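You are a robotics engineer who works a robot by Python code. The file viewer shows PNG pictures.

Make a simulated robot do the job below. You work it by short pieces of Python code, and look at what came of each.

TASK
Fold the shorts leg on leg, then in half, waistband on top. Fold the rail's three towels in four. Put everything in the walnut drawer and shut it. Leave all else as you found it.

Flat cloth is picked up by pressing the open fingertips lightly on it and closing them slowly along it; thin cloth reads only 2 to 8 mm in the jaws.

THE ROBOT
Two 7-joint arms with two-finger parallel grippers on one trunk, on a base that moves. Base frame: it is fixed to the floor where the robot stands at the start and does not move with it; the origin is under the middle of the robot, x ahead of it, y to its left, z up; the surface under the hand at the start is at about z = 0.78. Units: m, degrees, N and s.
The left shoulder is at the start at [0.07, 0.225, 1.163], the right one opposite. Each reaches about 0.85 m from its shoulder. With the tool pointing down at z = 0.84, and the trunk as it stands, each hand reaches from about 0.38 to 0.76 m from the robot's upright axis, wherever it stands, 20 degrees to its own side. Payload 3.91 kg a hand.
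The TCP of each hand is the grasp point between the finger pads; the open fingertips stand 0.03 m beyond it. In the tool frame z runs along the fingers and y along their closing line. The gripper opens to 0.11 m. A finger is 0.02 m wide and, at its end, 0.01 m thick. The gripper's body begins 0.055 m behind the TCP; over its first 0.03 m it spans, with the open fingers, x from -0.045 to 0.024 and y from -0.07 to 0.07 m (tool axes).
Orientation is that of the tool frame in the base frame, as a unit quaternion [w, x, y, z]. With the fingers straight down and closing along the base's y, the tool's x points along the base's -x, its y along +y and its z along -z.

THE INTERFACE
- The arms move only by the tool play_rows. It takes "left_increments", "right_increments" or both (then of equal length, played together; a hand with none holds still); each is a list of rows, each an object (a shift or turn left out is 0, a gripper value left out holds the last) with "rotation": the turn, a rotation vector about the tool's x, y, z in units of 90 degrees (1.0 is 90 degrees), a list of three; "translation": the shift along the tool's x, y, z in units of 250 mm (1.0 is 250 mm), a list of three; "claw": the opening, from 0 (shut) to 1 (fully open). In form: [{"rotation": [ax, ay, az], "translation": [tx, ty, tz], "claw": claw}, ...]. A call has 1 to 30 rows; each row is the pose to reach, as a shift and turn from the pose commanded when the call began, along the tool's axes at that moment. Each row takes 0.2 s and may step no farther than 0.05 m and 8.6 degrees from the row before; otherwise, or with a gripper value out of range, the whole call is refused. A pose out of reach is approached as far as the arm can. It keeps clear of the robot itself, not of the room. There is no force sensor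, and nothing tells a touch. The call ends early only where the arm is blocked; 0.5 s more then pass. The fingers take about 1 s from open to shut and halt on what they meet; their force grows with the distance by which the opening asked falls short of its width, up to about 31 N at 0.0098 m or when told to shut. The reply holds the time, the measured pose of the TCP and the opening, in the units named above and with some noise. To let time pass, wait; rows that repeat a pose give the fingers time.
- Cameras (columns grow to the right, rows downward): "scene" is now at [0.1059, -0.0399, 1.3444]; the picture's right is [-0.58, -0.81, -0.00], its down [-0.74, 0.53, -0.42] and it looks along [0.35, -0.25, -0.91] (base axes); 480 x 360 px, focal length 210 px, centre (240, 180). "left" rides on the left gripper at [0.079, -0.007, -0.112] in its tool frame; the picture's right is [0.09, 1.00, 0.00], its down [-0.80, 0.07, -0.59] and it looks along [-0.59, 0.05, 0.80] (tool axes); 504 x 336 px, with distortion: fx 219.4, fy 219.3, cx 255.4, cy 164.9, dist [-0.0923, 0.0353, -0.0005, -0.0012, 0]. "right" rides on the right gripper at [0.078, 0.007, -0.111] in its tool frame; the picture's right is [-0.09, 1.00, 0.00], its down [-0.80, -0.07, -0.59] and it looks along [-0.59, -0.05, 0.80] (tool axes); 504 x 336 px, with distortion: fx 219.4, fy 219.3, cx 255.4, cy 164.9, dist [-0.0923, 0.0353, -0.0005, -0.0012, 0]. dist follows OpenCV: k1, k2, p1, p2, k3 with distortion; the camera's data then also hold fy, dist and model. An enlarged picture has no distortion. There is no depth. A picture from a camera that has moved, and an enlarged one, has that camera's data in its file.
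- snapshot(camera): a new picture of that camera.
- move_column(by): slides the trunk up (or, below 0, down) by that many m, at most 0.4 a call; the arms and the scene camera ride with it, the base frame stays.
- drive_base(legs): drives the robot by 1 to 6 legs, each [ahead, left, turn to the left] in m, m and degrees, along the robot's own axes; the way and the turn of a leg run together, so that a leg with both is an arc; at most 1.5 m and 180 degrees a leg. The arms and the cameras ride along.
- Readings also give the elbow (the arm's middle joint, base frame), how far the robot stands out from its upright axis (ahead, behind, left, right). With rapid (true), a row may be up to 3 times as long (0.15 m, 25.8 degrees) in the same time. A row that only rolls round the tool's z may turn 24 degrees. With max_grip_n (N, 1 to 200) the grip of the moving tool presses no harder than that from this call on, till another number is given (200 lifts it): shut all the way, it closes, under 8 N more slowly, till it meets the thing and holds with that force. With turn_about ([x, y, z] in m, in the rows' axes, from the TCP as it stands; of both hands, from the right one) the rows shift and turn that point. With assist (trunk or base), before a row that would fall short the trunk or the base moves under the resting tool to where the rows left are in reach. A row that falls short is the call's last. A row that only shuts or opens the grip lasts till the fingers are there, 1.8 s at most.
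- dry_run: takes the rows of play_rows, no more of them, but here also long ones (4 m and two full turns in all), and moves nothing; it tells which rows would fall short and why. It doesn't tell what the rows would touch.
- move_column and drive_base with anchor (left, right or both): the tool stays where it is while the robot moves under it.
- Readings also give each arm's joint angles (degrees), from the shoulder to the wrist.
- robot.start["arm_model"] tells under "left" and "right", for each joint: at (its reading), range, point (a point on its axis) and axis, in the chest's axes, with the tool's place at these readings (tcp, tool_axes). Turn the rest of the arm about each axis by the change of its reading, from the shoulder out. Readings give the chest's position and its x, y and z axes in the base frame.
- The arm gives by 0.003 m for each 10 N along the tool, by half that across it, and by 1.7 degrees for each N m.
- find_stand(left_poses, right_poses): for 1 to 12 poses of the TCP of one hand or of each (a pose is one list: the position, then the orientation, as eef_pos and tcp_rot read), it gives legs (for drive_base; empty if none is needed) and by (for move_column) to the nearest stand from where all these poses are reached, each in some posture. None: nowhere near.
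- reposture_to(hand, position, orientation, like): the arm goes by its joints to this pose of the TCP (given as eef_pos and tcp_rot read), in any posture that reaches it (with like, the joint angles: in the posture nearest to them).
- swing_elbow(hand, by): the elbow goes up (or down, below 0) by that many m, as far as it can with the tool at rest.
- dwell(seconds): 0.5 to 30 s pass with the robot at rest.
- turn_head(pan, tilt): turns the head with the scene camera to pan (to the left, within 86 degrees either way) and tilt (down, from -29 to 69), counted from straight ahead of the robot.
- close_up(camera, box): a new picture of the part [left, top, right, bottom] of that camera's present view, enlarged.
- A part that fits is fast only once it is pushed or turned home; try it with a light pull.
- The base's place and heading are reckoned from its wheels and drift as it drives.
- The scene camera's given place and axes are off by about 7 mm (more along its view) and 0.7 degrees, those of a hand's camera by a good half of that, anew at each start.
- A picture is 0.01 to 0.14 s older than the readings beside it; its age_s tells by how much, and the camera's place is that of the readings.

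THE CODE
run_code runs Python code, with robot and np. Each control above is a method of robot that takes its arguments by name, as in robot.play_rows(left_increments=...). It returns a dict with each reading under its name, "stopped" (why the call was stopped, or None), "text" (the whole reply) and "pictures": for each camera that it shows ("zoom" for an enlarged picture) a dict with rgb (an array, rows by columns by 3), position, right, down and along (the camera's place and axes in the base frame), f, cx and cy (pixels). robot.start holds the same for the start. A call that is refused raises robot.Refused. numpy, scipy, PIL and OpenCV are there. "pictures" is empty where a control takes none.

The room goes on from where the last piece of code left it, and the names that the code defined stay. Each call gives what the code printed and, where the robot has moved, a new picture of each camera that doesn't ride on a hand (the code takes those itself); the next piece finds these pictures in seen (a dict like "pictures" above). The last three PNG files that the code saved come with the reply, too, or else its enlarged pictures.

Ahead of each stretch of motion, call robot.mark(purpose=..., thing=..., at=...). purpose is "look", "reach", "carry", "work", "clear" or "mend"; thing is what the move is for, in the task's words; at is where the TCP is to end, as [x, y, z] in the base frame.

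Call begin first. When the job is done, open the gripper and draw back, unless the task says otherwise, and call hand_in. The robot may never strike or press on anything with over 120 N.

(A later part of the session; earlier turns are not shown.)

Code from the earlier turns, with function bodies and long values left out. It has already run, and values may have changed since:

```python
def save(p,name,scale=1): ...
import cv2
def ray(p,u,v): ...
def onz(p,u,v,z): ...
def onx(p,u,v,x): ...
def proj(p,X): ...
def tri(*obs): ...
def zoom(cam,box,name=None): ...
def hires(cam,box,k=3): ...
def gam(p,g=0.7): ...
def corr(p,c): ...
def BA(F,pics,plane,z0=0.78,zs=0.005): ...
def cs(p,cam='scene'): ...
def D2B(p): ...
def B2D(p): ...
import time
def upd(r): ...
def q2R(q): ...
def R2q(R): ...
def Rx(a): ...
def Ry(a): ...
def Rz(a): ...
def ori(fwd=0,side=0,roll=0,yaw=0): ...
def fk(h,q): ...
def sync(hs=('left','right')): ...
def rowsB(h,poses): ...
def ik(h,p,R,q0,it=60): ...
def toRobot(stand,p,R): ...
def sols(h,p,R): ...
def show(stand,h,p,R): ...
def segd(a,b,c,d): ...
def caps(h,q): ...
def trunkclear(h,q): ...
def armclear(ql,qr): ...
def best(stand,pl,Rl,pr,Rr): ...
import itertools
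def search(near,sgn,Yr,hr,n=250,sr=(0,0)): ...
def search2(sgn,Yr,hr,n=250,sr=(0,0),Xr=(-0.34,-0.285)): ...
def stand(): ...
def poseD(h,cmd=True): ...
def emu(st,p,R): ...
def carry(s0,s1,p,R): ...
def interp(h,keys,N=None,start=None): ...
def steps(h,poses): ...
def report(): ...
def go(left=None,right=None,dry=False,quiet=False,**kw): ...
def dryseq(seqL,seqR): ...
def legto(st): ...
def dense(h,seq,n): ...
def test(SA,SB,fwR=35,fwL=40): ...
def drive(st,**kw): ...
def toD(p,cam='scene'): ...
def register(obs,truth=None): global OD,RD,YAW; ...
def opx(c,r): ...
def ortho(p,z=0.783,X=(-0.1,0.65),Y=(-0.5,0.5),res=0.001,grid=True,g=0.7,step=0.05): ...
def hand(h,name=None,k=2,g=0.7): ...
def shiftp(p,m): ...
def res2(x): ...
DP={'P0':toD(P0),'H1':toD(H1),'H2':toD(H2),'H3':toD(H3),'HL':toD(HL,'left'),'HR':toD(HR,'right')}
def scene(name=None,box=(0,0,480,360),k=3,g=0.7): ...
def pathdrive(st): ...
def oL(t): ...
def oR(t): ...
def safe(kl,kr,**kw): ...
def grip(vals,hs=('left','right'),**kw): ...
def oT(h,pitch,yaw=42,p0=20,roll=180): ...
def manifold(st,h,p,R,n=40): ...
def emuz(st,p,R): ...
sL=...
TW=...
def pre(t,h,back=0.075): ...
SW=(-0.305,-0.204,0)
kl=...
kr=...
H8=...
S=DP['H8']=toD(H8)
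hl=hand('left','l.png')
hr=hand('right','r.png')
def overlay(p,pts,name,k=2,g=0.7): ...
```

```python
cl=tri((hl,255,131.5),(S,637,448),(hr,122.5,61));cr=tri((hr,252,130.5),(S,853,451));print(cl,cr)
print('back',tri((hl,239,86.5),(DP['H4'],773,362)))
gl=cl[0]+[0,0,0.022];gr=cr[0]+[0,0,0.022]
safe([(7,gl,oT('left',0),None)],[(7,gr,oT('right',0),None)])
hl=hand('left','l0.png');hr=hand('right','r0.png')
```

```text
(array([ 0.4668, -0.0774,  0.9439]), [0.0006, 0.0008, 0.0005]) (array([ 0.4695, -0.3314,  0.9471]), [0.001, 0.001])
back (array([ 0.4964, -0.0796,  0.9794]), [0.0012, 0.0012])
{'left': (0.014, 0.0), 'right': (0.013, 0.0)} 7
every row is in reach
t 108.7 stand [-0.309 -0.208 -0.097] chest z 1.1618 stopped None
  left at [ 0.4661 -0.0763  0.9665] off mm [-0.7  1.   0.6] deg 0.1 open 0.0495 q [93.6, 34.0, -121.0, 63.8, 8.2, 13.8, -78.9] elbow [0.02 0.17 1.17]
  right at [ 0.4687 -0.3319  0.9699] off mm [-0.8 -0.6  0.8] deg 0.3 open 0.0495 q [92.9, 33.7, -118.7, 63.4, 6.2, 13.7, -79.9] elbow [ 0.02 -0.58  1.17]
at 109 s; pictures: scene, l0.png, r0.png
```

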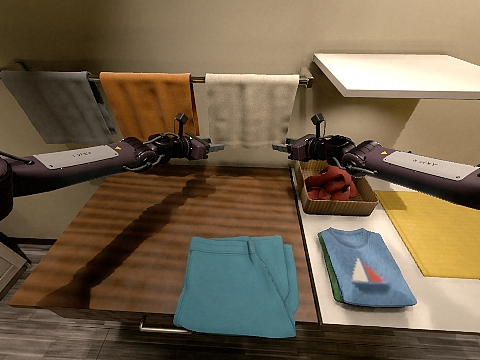

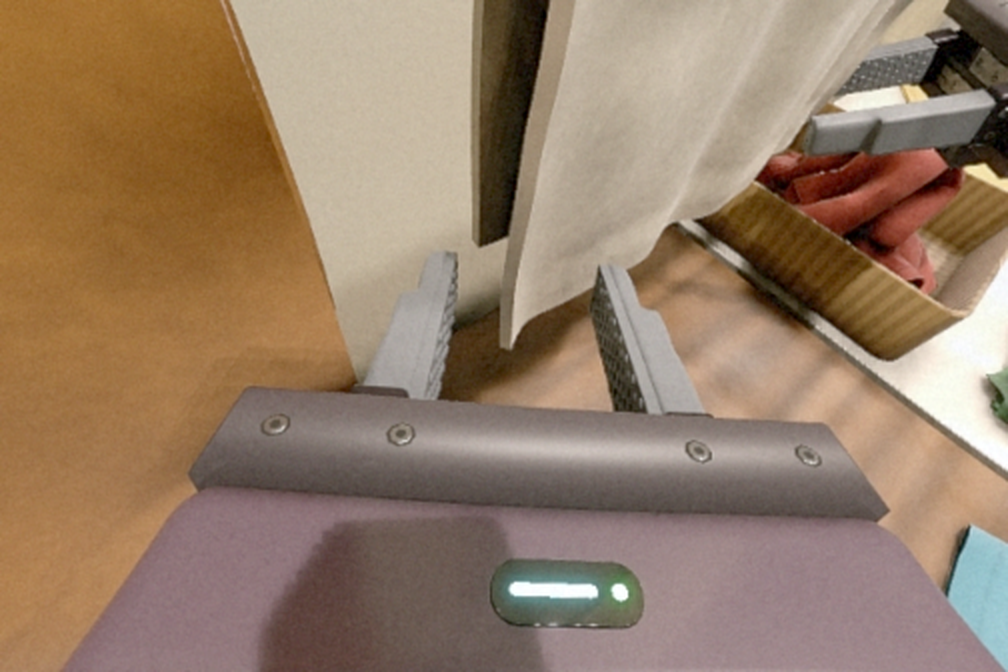

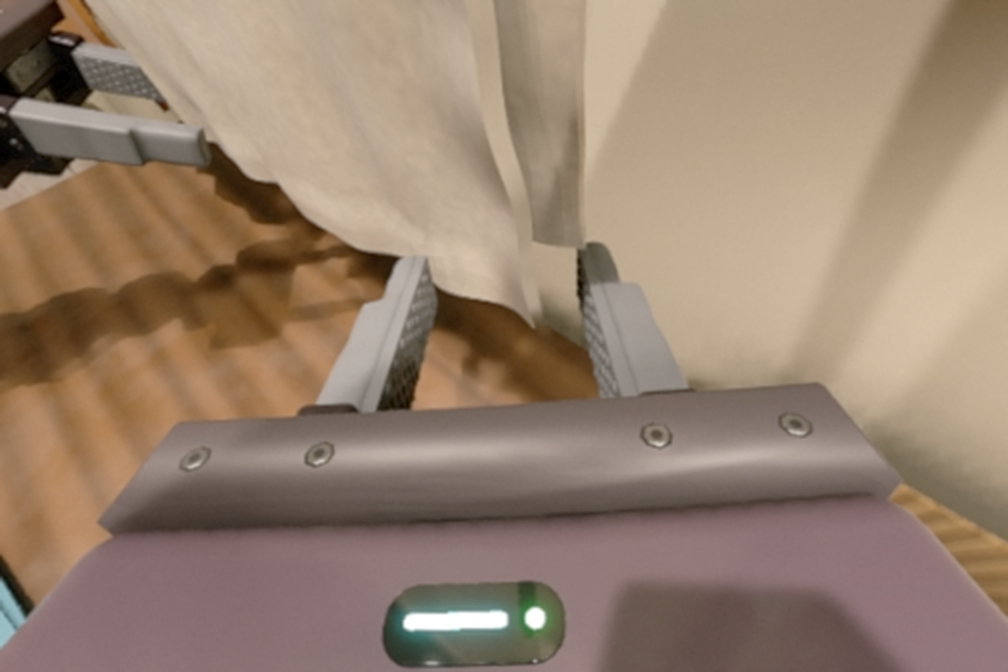

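```python
grip([0.0])
robot.mark(purpose='carry',thing='white towel (off the rail)',at=[float(x) for x in D2B([0.22,-0.05,1.52])])
safe([(3,gl+[-0.03,-0.004,0.003],oT('left',3),None),(9,[0.33,-0.062,1.035],oT('left',15),None)],[(3,gr+[-0.03,0.004,0.002],oT('right',3),None),(9,[0.33,-0.306,1.035],oT('right',15),None)])
hl=hand('left','l.png');hr=hand('right','r.png');S=scene('s.png',(140,50,380,260),4)
```

```text
t 111.1 stand [-0.309 -0.208 -0.097] chest z 1.1618 stopped None
  left at [ 0.4668 -0.0772  0.966 ] off mm [-0.   0.2  0.1] deg 0.1 open 0.0027 q [93.6, 33.8, -120.9, 63.6, 8.0, 13.9, -78.8] elbow [0.02 0.17 1.17]
  right at [ 0.4698 -0.3322  0.9689] off mm [ 0.3 -0.8 -0.2] deg 0.3 open 0.003 q [92.6, 33.5, -118.6, 62.7, 6.4, 14.4, -80.0] elbow [ 0.02 -0.58  1.16]
{'left': (0.027, 2.0), 'right': (0.027, 2.0)} 9
every row is in reach
t 113.6 stand [-0.309 -0.208 -0.097] chest z 1.1622 stopped None
  left at [ 0.3293 -0.0612  1.0348] off mm [-0.7  0.8 -0.2] deg 0.2 open 0.0027 q [116.3, 55.4, -123.7, 100.4, -15.3, 10.0, -70.2] elbow [-0.07  0.26  1.23]
  right at [ 0.3296 -0.3072  1.0355] off mm [-0.4 -1.2  0.5] deg 0.3 open 0.003 q [113.1, 50.4, -119.3, 100.4, -16.7, 5.7, -68.0] elbow [-0.05 -0.65  1.23]
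at 114 s; pictures: scene, l.png, r.png, s.png
```

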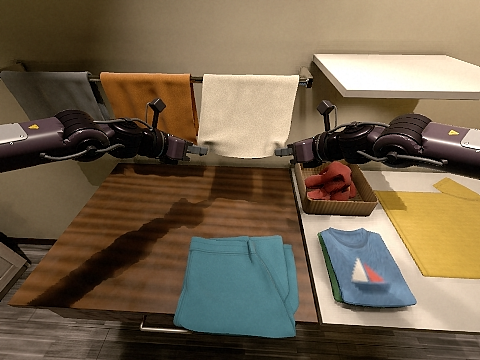

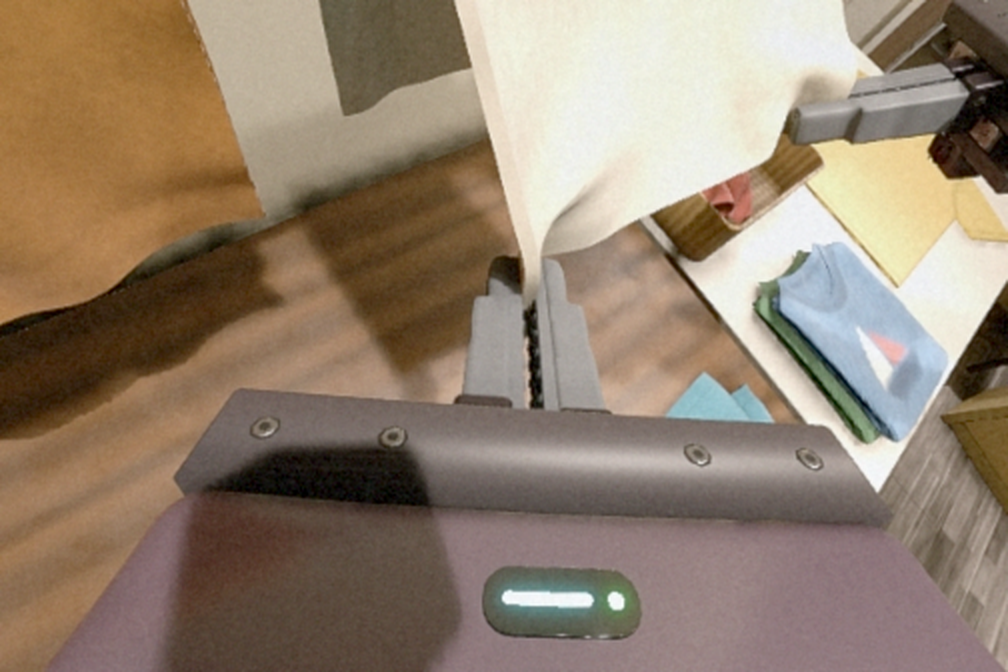

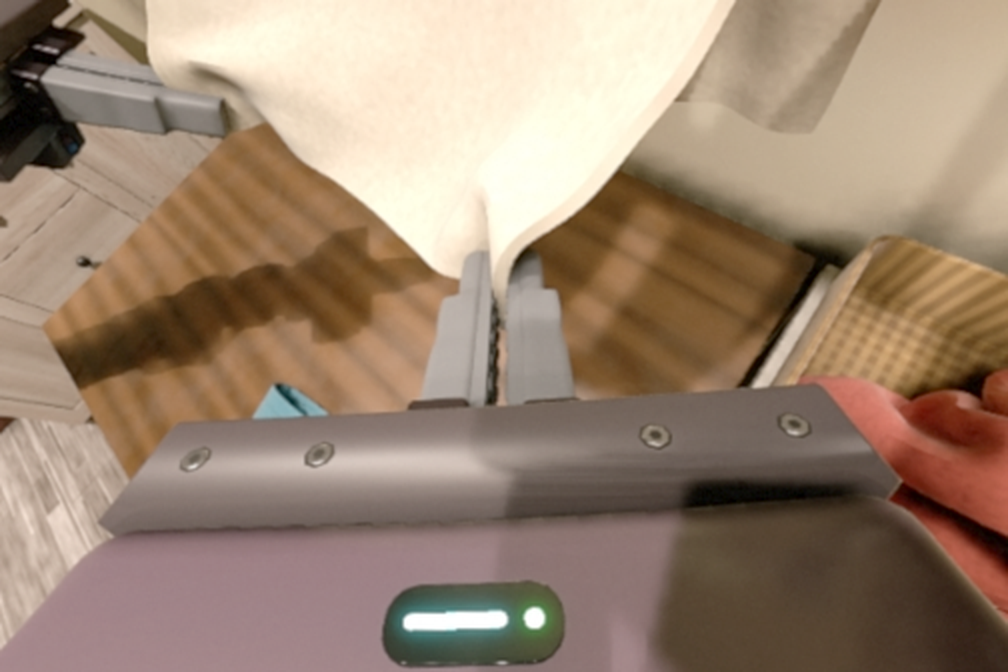

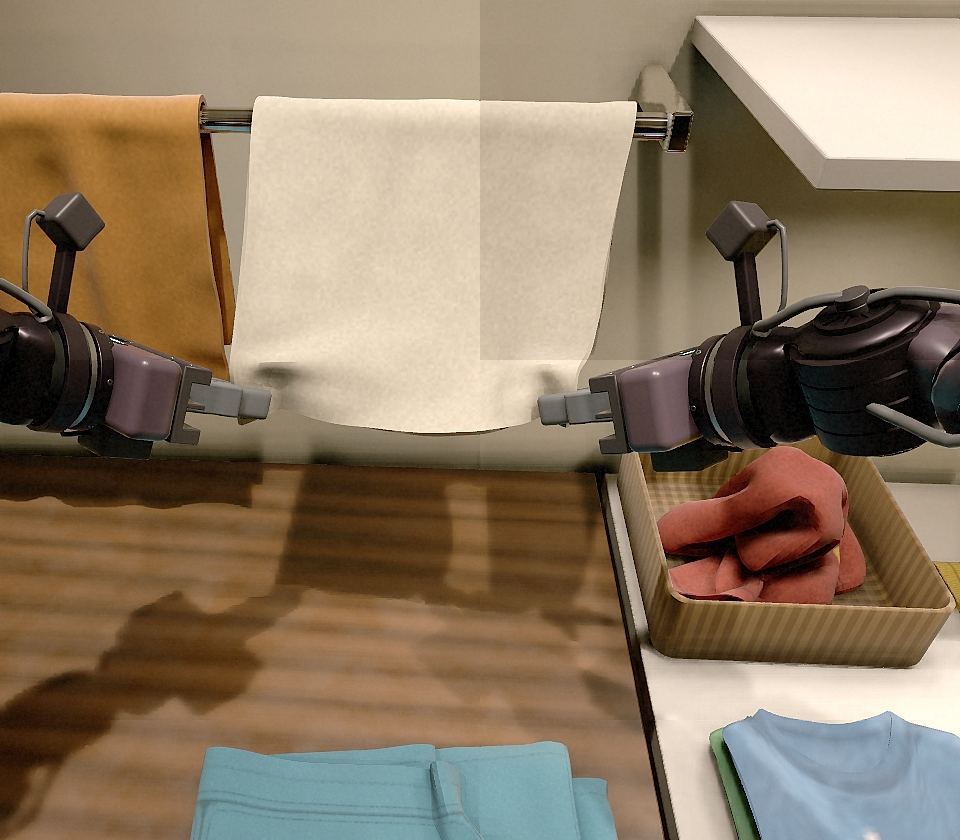

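```python
for top in(30,20,10,0):
    kl=[(5,[0.25,-0.035,1.065],oT('left',25),None),(11,[0.205,-0.02,1.2],oT('left',30),None),(24,[0.22,-0.02,1.53],oT('left',top),None)]
    kr=[(5,[0.25,-0.289,1.065],oT('right',25),None),(11,[0.205,-0.275,1.2],oT('right',30),None),(24,[0.22,-0.275,1.53],oT('right',top),None)]
    print(top)
    if safe(kl,kr): break
hl=hand('left','l.png');S=scene('s.png')
```

```text
30
{'left': (0.031, 2.0), 'right': (0.031, 2.0)} 24
every row is in reach
t 119.7 stand [-0.309 -0.208 -0.097] chest z 1.1618 stopped None
  left at [ 0.2193 -0.0196  1.5308] off mm [-0.7  0.4  0.8] deg 0.2 open 0.0027 q [160.4, 13.0, -146.3, 32.5, -49.7, 95.7, -56.3] elbow [-0.12  0.07  1.43]
  right at [ 0.2195 -0.2759  1.5298] off mm [-0.5 -0.9 -0.2] deg 0.2 open 0.003 q [159.1, 6.1, -132.5, 34.0, -53.6, 84.5, -49.0] elbow [-0.12 -0.45  1.44]
at 121 s; pictures: scene, l.png, s.png
```

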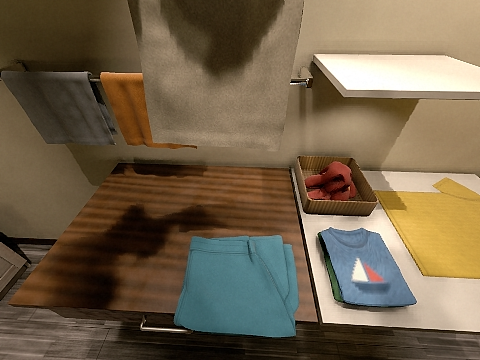

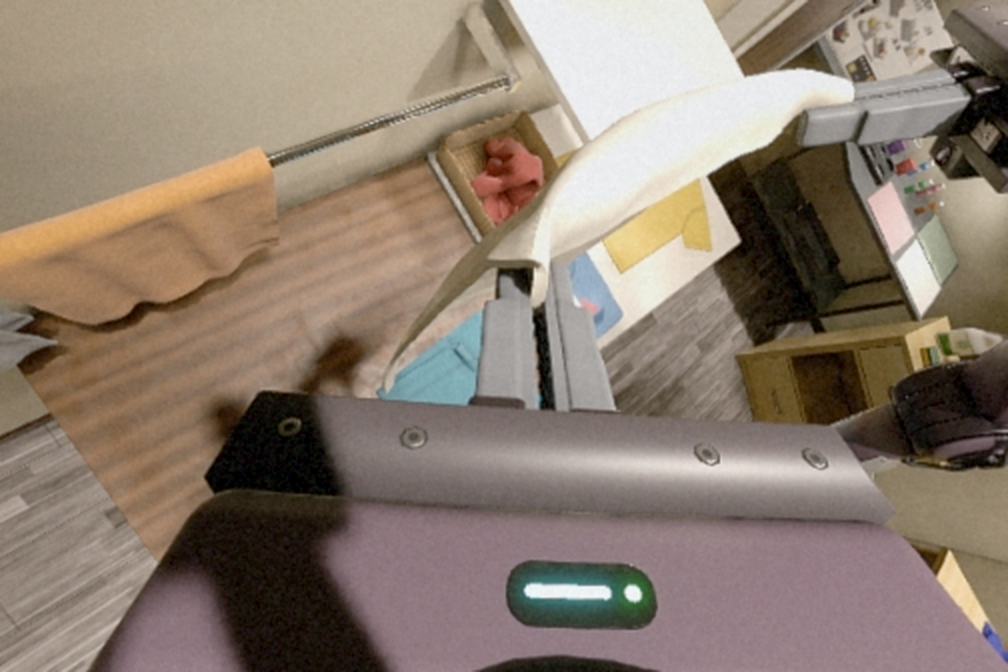

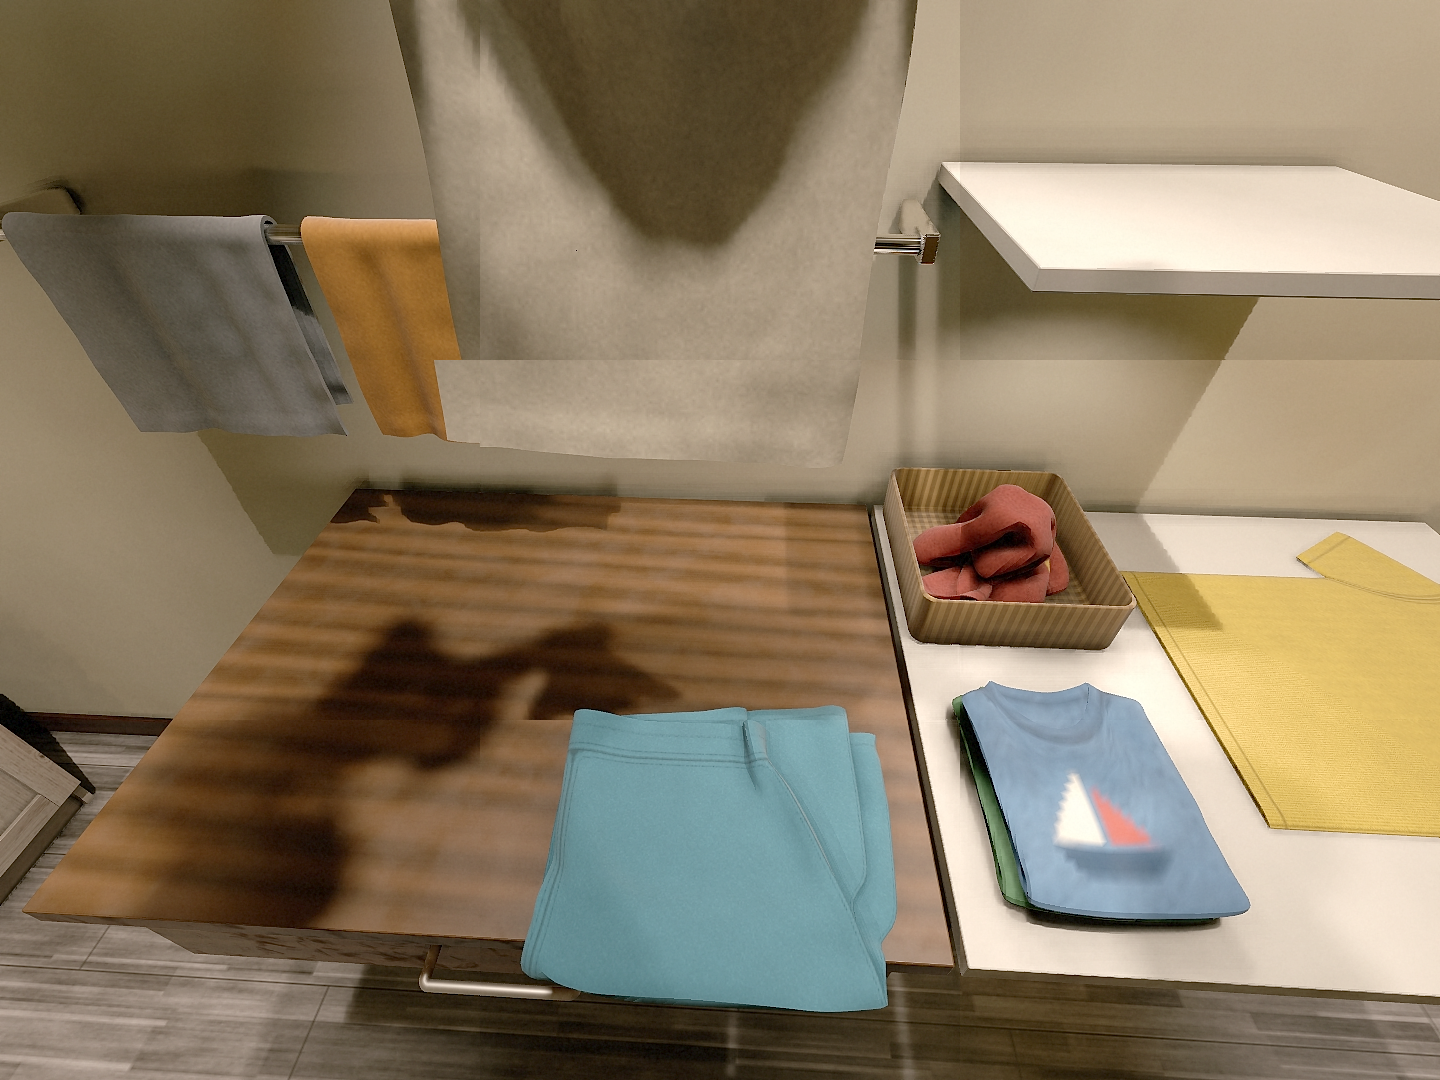

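```python
S=scene();p=toD(robot.snapshot(camera='scene')['pictures']['scene']);hl=hand('left');hr=hand('right')
save(gam(p),'s.png',2);save(gam(hl),'l.png',2);save(gam(hr),'r.png',2)
SEEDS=[[100,40,-125,80,5,10,-80],[100,40,-125,80,-40,10,-40],[60,50,-70,90,-50,-10,-60],[30,10,-30,90,10,-80,-140],[80,20,-100,110,-50,-60,-30],[50,10,-80,100,-45,-65,110],[90,15,-110,70,-65,10,120]]
Y0=0.115
t0=time.time();res_=[]
for X,dY,hd,fa,fb,ra in itertools.product([-0.36,-0.40],[0.05,0.12],[-10,-20,-30],[45],[15],[0,180]):
    st=(X,Y0+dY,hd,1.163);sc=[]
    for y,z,sd in[(Y0+0.108,0.81,0),(Y0-0.10,0.82,20)]:
        b=best(st,[0.24,y,z],ori(fwd=fb,roll=180,side=sd),[0.065,y,z],ori(fwd=fa,roll=ra,side=sd));sc.append([float(x) for x in b[:6]] if b else [-9])
    res_.append((min(s_[0] for s_ in sc),st,ra,sc))
for x in sorted(res_,key=lambda a:-a[0])[:10]: print(x)
print(time.time()-t0)
```

```text
(0.76, (-0.4, 0.235, -30, 1.163), 0, [[1.11, 22.0, 23.0, 0.255, 0.074, 0.104], [0.76, 18.0, 43.0, 0.128, 0.12, 0.06]])
(0.63, (-0.4, 0.165, -20, 1.163), 0, [[1.04, 22.0, 21.0, 0.244, 0.077, 0.104], [0.63, 15.0, 33.0, 0.117, 0.166, 0.051]])
(0.58, (-0.36, 0.165, -20, 1.163), 0, [[1.08, 22.0, 24.0, 0.244, 0.058, 0.104], [0.58, 12.0, 26.0, 0.101, 0.096, 0.048]])
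(0.56, (-0.36, 0.235, -30, 1.163), 0, [[1.12, 22.0, 27.0, 0.249, 0.063, 0.104], [0.56, 11.0, 35.0, 0.112, 0.104, 0.059]])
(0.53, (-0.4, 0.165, -30, 1.163), 0, [[0.59, 17.0, 12.0, 0.269, 0.065, 0.104], [0.53, 11.0, 41.0, 0.118, 0.085, 0.042]])
(0.52, (-0.36, 0.235, -30, 1.163), 180, [[1.02, 22.0, 23.0, 0.249, 0.063, 0.082], [0.52, 11.0, 34.0, 0.112, 0.158, 0.041]])
(0.47, (-0.4, 0.235, -30, 1.163), 180, [[0.99, 20.0, 20.0, 0.253, 0.097, 0.082], [0.47, 18.0, 42.0, 0.128, 0.17, 0.037]])
(0.45, (-0.36, 0.165, -20, 1.163), 180, [[0.93, 20.0, 19.0, 0.243, 0.058, 0.082], [0.45, 12.0, 21.0, 0.101, 0.145, 0.036]])
(0.42, (-0.4, 0.165, -30, 1.163), 180, [[0.56, 11.0, 11.0, 0.275, 0.043, 0.082], [0.42, 11.0, 26.0, 0.118, 0.177, 0.034]])
(0.39, (-0.4, 0.165, -20, 1.163), 180, [[1.0, 22.0, 20.0, 0.244, 0.061, 0.082], [0.39, 15.0, 25.0, 0.117, 0.171, 0.031]])
7.060924768447876
at 123 s; pictures: s.png, l.png, r.png
```

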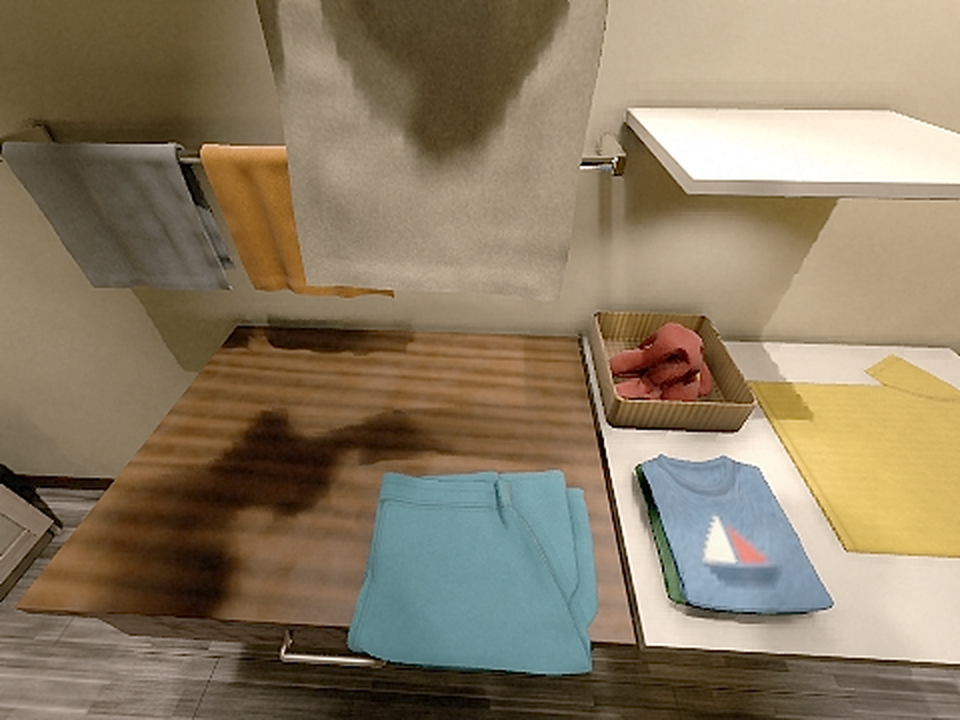

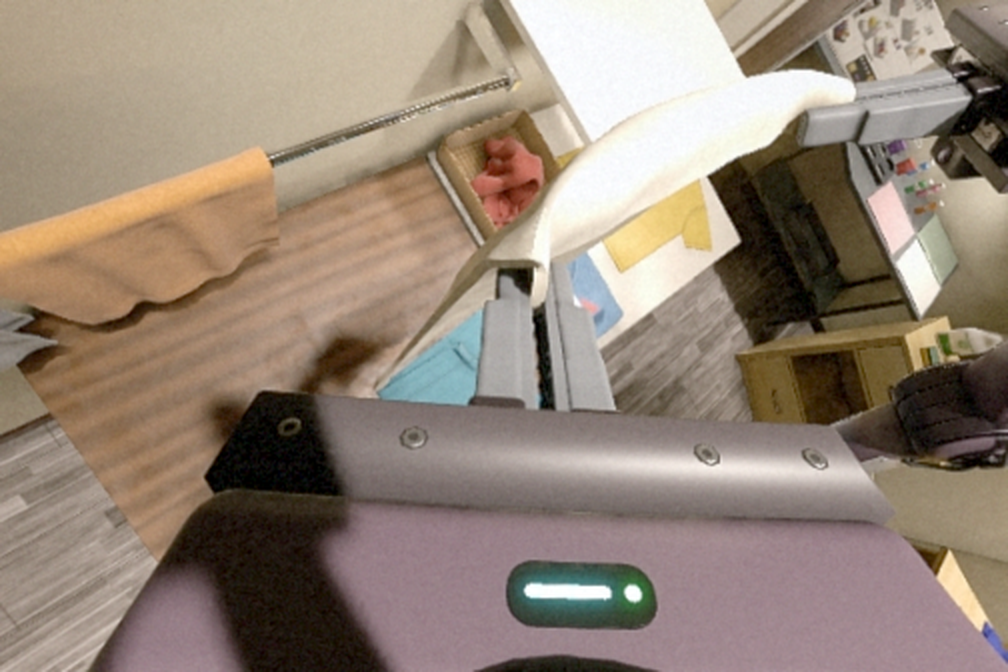

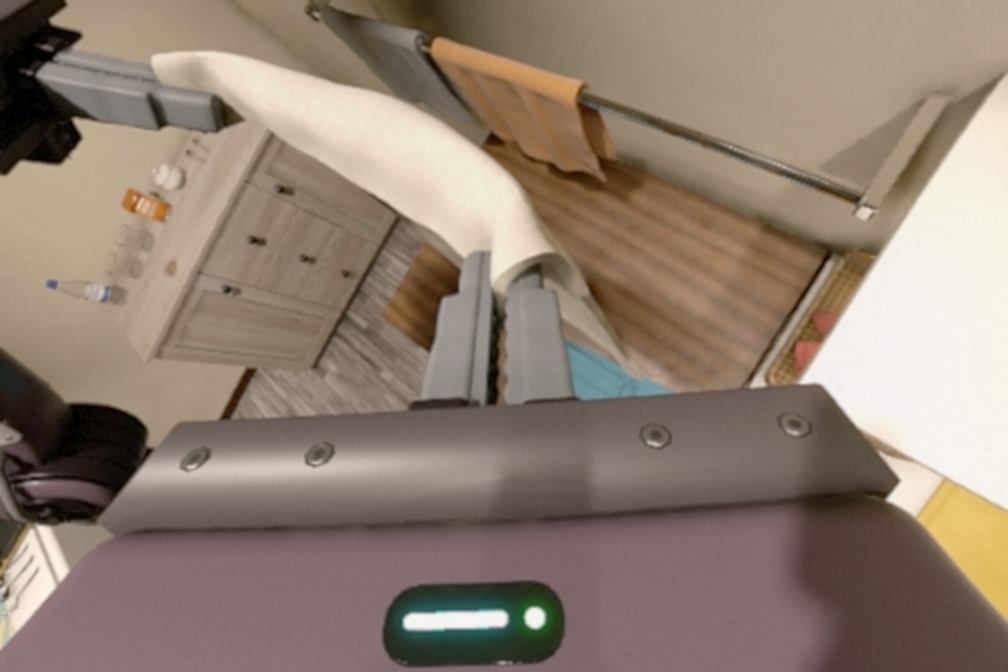

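```python
print(tri((hl,190,195),(p,153,142)),tri((hr,314,180),(p,279,150)))
HW=0.1275
def sfold(Y0,Xt=0.04):
    return [([Xt-0.04,Y0,1.29],45),([Xt+0.04,Y0,1.20],50),([Xt+0.225,Y0,1.0],60),([Xt+0.02,Y0,0.81],65)]
for SF in[(-0.40,0.235,-28),(-0.40,0.19,-20),(-0.38,0.22,-25)]:
    sL=[emu(SF,np.array(c)+[0,HW,0],oT('left',t)) for c,t in sfold(Y0)];sR=[emu(SF,np.array(c)-[0,HW,0],oT('right',t)) for c,t in sfold(Y0)]
    n=[3,2,3,3]
    sL+=[emu(SF,[0.08,Y0+0.2,0.87],oT('left',60)),emu(SF,[0.24,Y0+0.108,0.81],ori(fwd=15,roll=180)),emu(SF,[0.24,Y0,0.9],ori(fwd=15,roll=180)),emu(SF,[0.24,Y0-0.1,0.82],ori(fwd=15,roll=180,side=10)),emu(SF,[0.24,Y0-0.15,0.82],ori(fwd=15,roll=180))]
    sR+=[emu(SF,[0.06,Y0-0.16,0.87],oT('right',60)),emu(SF,[0.065,Y0+0.108,0.81],ori(fwd=45,roll=180)),emu(SF,[0.065,Y0,0.9],ori(fwd=45,roll=180)),emu(SF,[0.065,Y0-0.1,0.82],ori(fwd=45,roll=180,side=10)),emu(SF,[0.065,Y0-0.15,0.82],ori(fwd=45,roll=180))]
    n+=[2,6,3,3,2];print(SF,np.cumsum(n));dryseq(dense('left',sL,n),dense('right',sR,n))
```

```text
(array([ 0.2101, -0.0094,  1.1311]), [0.0014, 0.0014]) (array([ 0.2245, -0.2574,  1.1146]), [0.0132, 0.0132])
(-0.4, 0.235, -28) [ 3  5  8 11 13 19 22 25 27]
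right hand would fall short: row 8, 9 (row 8: the arm is stretched; short by 0.063 m and 3.0 degrees; another posture of the arm reaches the last pose; with assist the robot looks for a place from which the rows are in reach)
(-0.4, 0.19, -20) [ 3  5  8 11 13 19 22 25 27]
left hand would fall short: row 26, 27 (row 26: the arm would meet the robot's body; short by 0.006 m and 1.0 degrees; another posture of the arm reaches the last pose; with assist the robot looks for a place from which the rows are in reach)
right hand would fall short: row 8 (row 8: the arm is stretched; short by 0.01 m and 0.0 degrees; another posture of the arm reaches the last pose; with assist the robot looks for a place from which the rows are in reach)
(-0.38, 0.22, -25) [ 3  5  8 11 13 19 22 25 27]
right hand would fall short: row 8 (row 8: the arm is stretched; short by 0.017 m and 1.0 degrees; another posture of the arm reaches the last pose; with assist the robot looks for a place from which the rows are in reach)
at 123 s; pictures: scene
```

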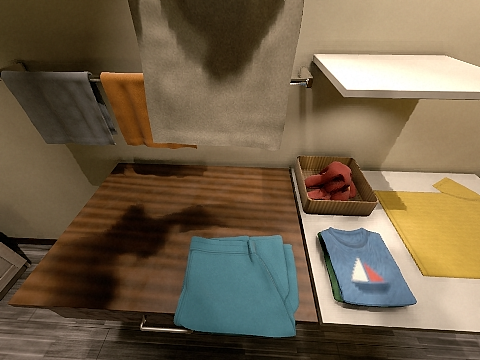

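```python
def sfold(Y0,Xt=0.035):
    return [([Xt-0.035,Y0,1.225],45),([Xt+0.025,Y0,1.16],48),([Xt+0.21,Y0,0.985],52),([Xt+0.025,Y0,0.817],65)]
ok=None
for SF in[(-0.375,0.20,-22),(-0.38,0.20,-24),(-0.365,0.21,-24)]:
    sL=[emu(SF,np.array(c)+[0,HW,0],oT('left',t)) for c,t in sfold(Y0)];sR=[emu(SF,np.array(c)-[0,HW,0],oT('right',t)) for c,t in sfold(Y0)]
    n=[3,2,3,3]
    sL+=[emu(SF,[0.08,Y0+0.2,0.87],oT('left',60)),emu(SF,[0.23,Y0+0.108,0.81],ori(fwd=15,roll=180)),emu(SF,[0.23,Y0,0.9],ori(fwd=15,roll=180)),emu(SF,[0.23,Y0-0.1,0.82],ori(fwd=15,roll=180,side=5)),emu(SF,[0.23,Y0-0.14,0.82],ori(fwd=15,roll=180))]
    sR+=[emu(SF,[0.06,Y0-0.16,0.87],oT('right',60)),emu(SF,[0.055,Y0+0.108,0.81],ori(fwd=45,roll=180)),emu(SF,[0.055,Y0,0.9],ori(fwd=45,roll=180)),emu(SF,[0.055,Y0-0.1,0.82],ori(fwd=45,roll=180,side=5)),emu(SF,[0.055,Y0-0.14,0.82],ori(fwd=45,roll=180))]
    n+=[2,6,3,3,2];print(SF,np.cumsum(n));dryseq(dense('left',sL,n),dense('right',sR,n))
pathdrive((-0.375,0.20,-22))
```

```text
(-0.375, 0.2, -22) [ 3  5  8 11 13 19 22 25 27]
every row is in reach
(-0.38, 0.2, -24) [ 3  5  8 11 13 19 22 25 27]
every row is in reach
(-0.365, 0.21, -24) [ 3  5  8 11 13 19 22 25 27]
every row is in reach
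[-0.309 -0.208 -0.097] [ 0.22 -0.02  1.53] [ 0.22  -0.275  1.53 ]
[-0.335 -0.129 -4.478] [0.2072 0.0181 1.53  ] [ 0.1877 -0.2362  1.53  ]
[-0.354 -0.048 -8.858] [0.1973 0.057  1.53  ] [ 0.1584 -0.195   1.53  ]
[ -0.367   0.034 -13.239] [0.1904 0.0966 1.53  ] [ 0.1324 -0.1517  1.53  ]
[ -0.374   0.117 -17.619] [0.1865 0.1367 1.53  ] [ 0.1098 -0.1065  1.53  ]
[ -0.375   0.2   -22.   ] [0.1858 0.1768 1.53  ] [ 0.0906 -0.0597  1.53  ]
at 123 s; pictures: scene
```

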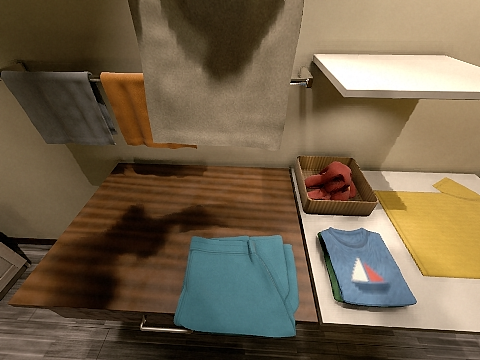

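```python
SF=(-0.372,0.205,-23)
robot.mark(purpose='carry',thing='white towel (to the table)',at=[float(x) for x in D2B([0.0,Y0+HW,1.225])])
drive(SF)
upd(robot.turn_head(pan=14,tilt=48))
H9=hires('scene',[0,0,480,360],3);save(gam(H9),'s.png');save(ortho(toD(H9),z=0.78),'o.png')
```

```text
t 126.6 stand [ -0.381   0.225 -23.697] chest z 1.1618 stopped None
  left at [0.1816 0.1852 1.5304] off mm [0. 0. 0.] deg 0.0 open 0.0027 q [160.4, 13.0, -146.3, 32.5, -49.9, 95.7, -56.3] elbow [-0.1   0.41  1.43]
  right at [ 0.0787 -0.0491  1.5302] off mm [0. 0. 0.] deg 0.0 open 0.003 q [159.1, 6.0, -132.7, 33.9, -53.3, 84.8, -48.9] elbow [-0.3  -0.07  1.44]
at 129 s; pictures: scene, s.png, o.png
```

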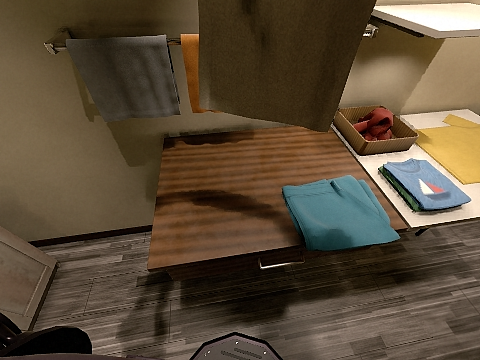

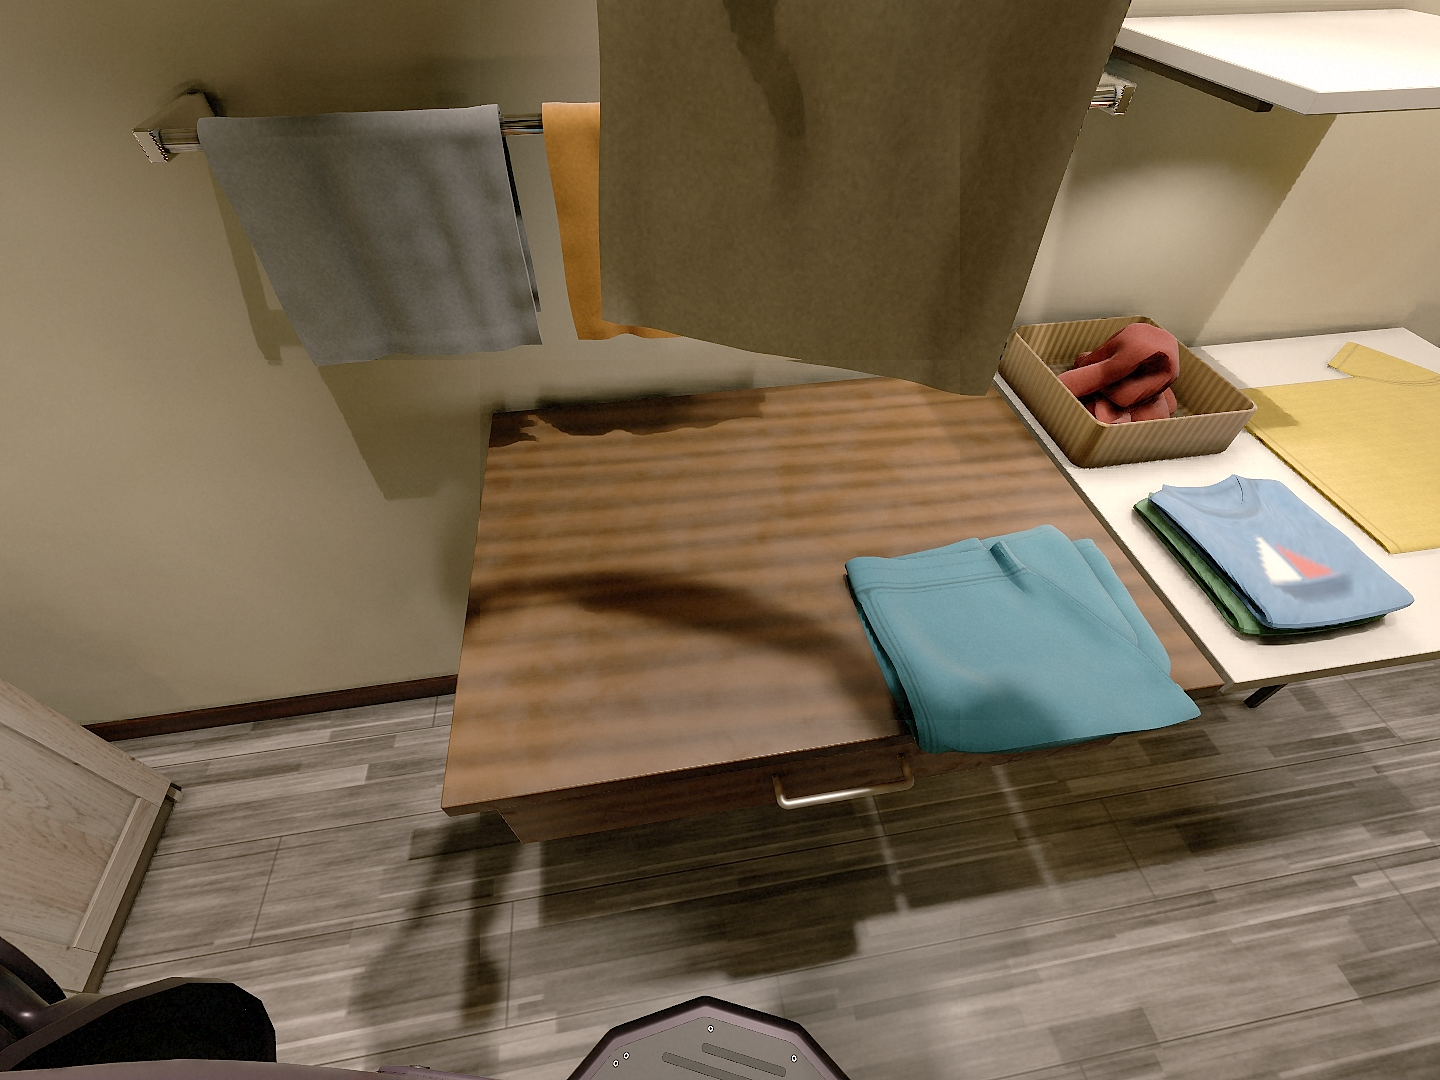

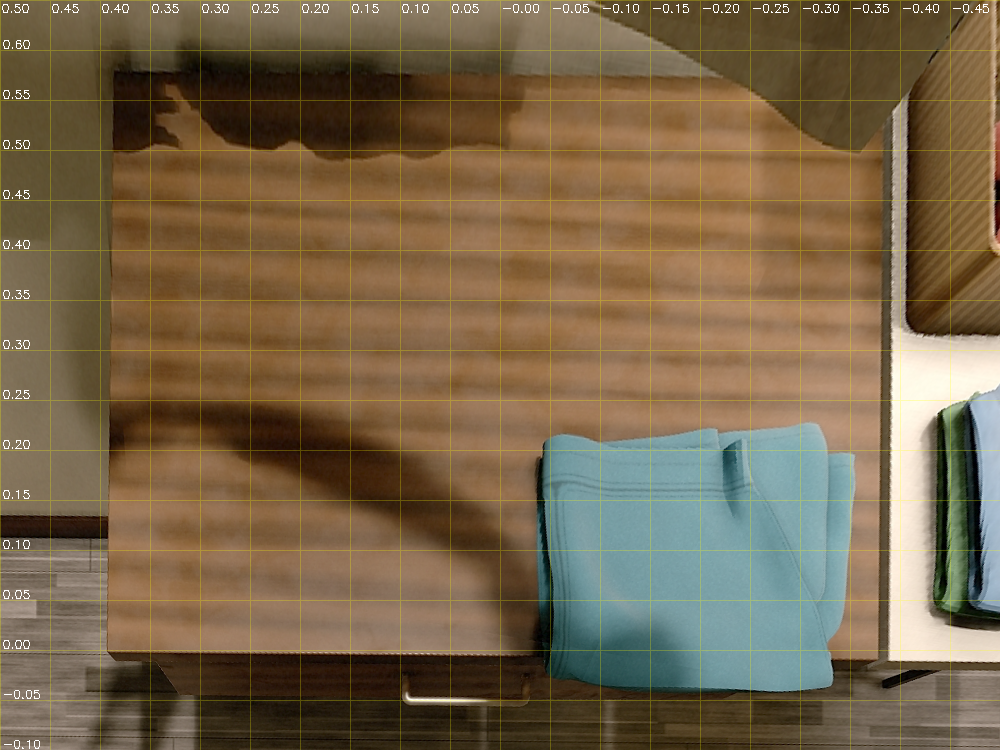

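```python
register(dict(bl=opx(114,71),fl=opx(107,652),fr=opx(879,660)))
DP['H9']=toD(H9)
Y0=0.125
def both(keys,claw=None,hw=None):
    hw=hw or HW
    return ([(t,[x,y+hw,z],oT('left',a_),claw) for t,x,y,z,a_ in keys],[(t,[x,y-hw,z],oT('right',a_),claw) for t,x,y,z,a_ in keys])
safe(*both([(16,0.005,Y0,1.225,45)]))
time.sleep(1.0)
p=toD(robot.snapshot(camera='scene')['pictures']['scene']);hl=hand('left','l.png');hr=hand('right','r.png');save(gam(p),'s.png',2)
```

```text
turn -0.72 shift [-0.0049  0.0071] res [-2.1134 -0.2129  1.9326  0.0757  0.1808  0.1373]
{'left': (0.029, 1.7), 'right': (0.026, 1.7)} 16
every row is in reach
t 133.4 stand [ -0.378   0.214 -22.973] chest z 1.1618 stopped None
  left at [0.0051 0.252  1.2242] off mm [ 0.1 -0.5 -0.8] deg 0.2 open 0.0027 q [156.9, 79.1, -91.1, 136.3, -78.6, 41.4, -12.3] elbow [-0.08  0.65  1.23]
  right at [ 0.0047 -0.0032  1.224 ] off mm [-0.3 -0.7 -1. ] deg 0.1 open 0.003 q [134.5, 48.3, -98.1, 105.1, -55.3, 52.1, -49.2] elbow [-0.34 -0.28  1.31]
at 134 s; pictures: scene, l.png, r.png, s.png
```

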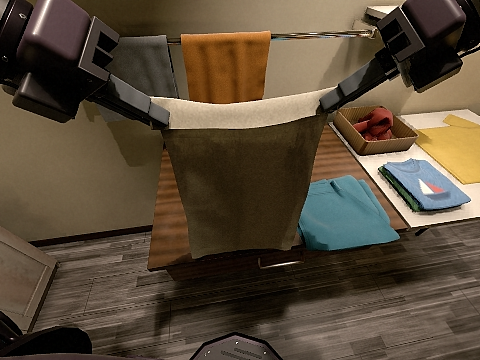

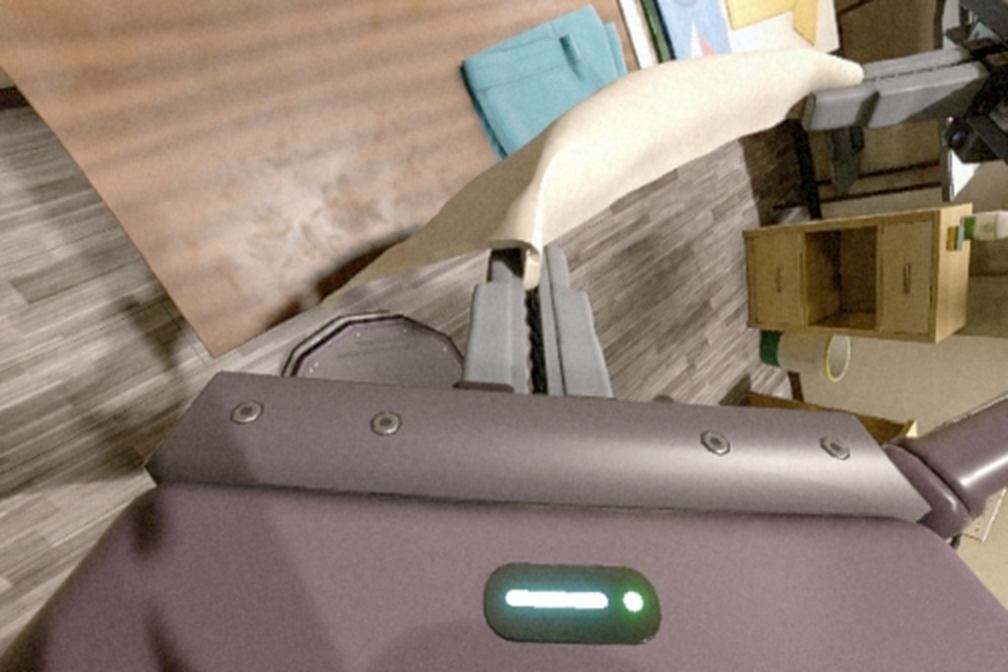

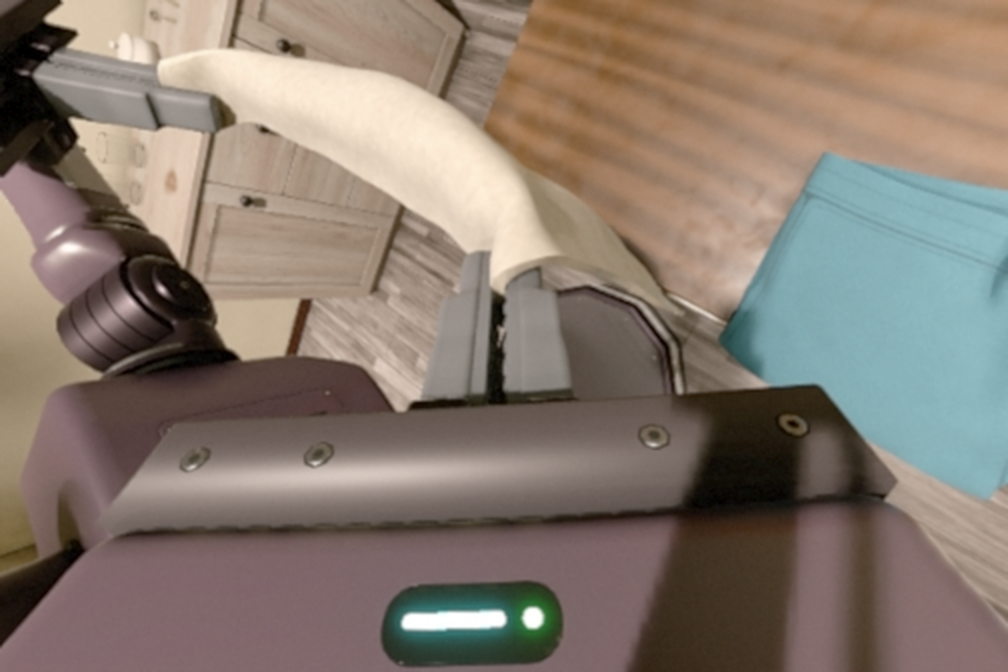

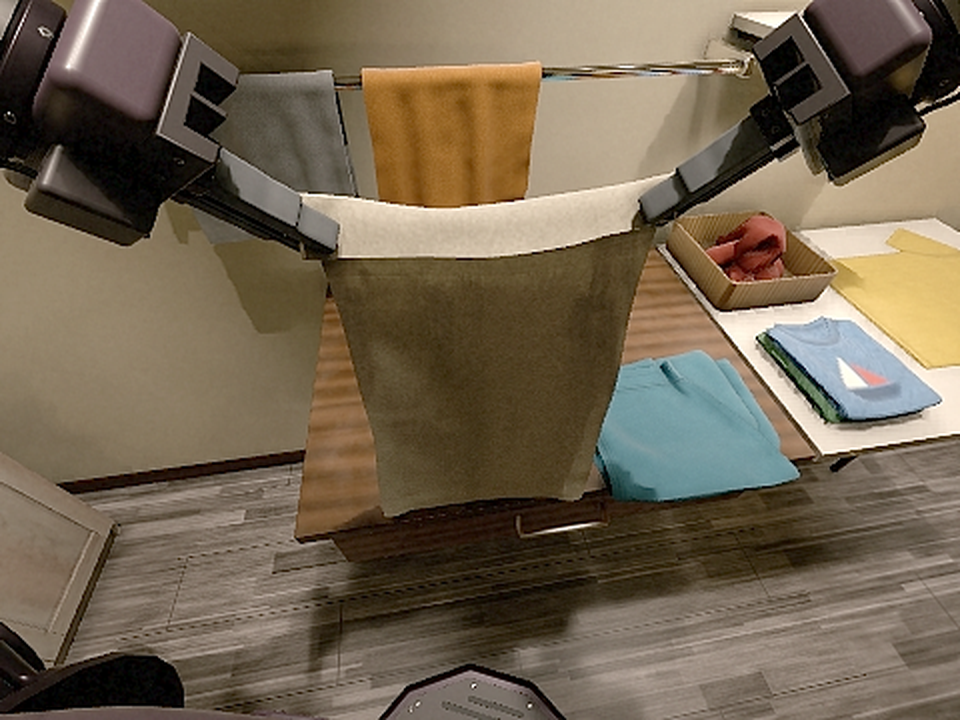

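```python
a_=tri((hl,160,151),(p,193,258.5));b_=tri((hr,341.5,157.5),(p,291,250));print(a_,b_)
for z in(0.81,0.82): print(onz(p,193,258.5,z),onz(p,240,250,z),onz(p,291,250,z))
```

```text
(array([0.0012, 0.2622, 0.796 ]), [0.0005, 0.0005]) (array([-0.0183, -0.0012,  0.8   ]), [0.0012, 0.0012])
[-0.0049  0.2605  0.81  ] [-0.0015  0.136   0.81  ] [-0.023   0.0011  0.81  ]
[-0.0092  0.2589  0.82  ] [-0.0058  0.1367  0.82  ] [-0.0269  0.0043  0.82  ]
at 134 s; pictures: none, as the robot has not moved
```

```python
robot.mark(purpose='work',thing='white towel: fold in half',at=[float(x) for x in D2B([0.06,Y0+HW,0.817])])
for pt in(52,45,38):
    if safe(*both([(3,0.038,Y0,1.214,45),(7,0.10,Y0,1.165,46),(21,0.275,Y0,0.972,pt)])): break
S=scene('s.png',(120,90,360,300),4);save(ortho(S,0.782),'o.png');hl=hand('left','l.png')
```

```text
{'left': (0.023, 0.4), 'right': (0.023, 0.4)} 21
every row is in reach
t 139.8 stand [ -0.378   0.214 -22.973] chest z 1.1621 stopped None
  left at [0.2752 0.2517 0.9721] off mm [ 0.2 -0.8  0.1] deg 0.3 open 0.0027 q [114.1, 67.9, -118.2, 94.9, -44.4, 23.9, -52.2] elbow [-0.01  0.6   1.21]
  right at [ 0.2764 -0.0028  0.9725] off mm [ 1.4 -0.3  0.5] deg 0.2 open 0.003 q [96.2, -7.5, -129.6, 20.9, -29.7, 71.9, -60.2] elbow [-0.11 -0.09  1.18]
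at 140 s; pictures: scene, s.png, o.png, l.png
```

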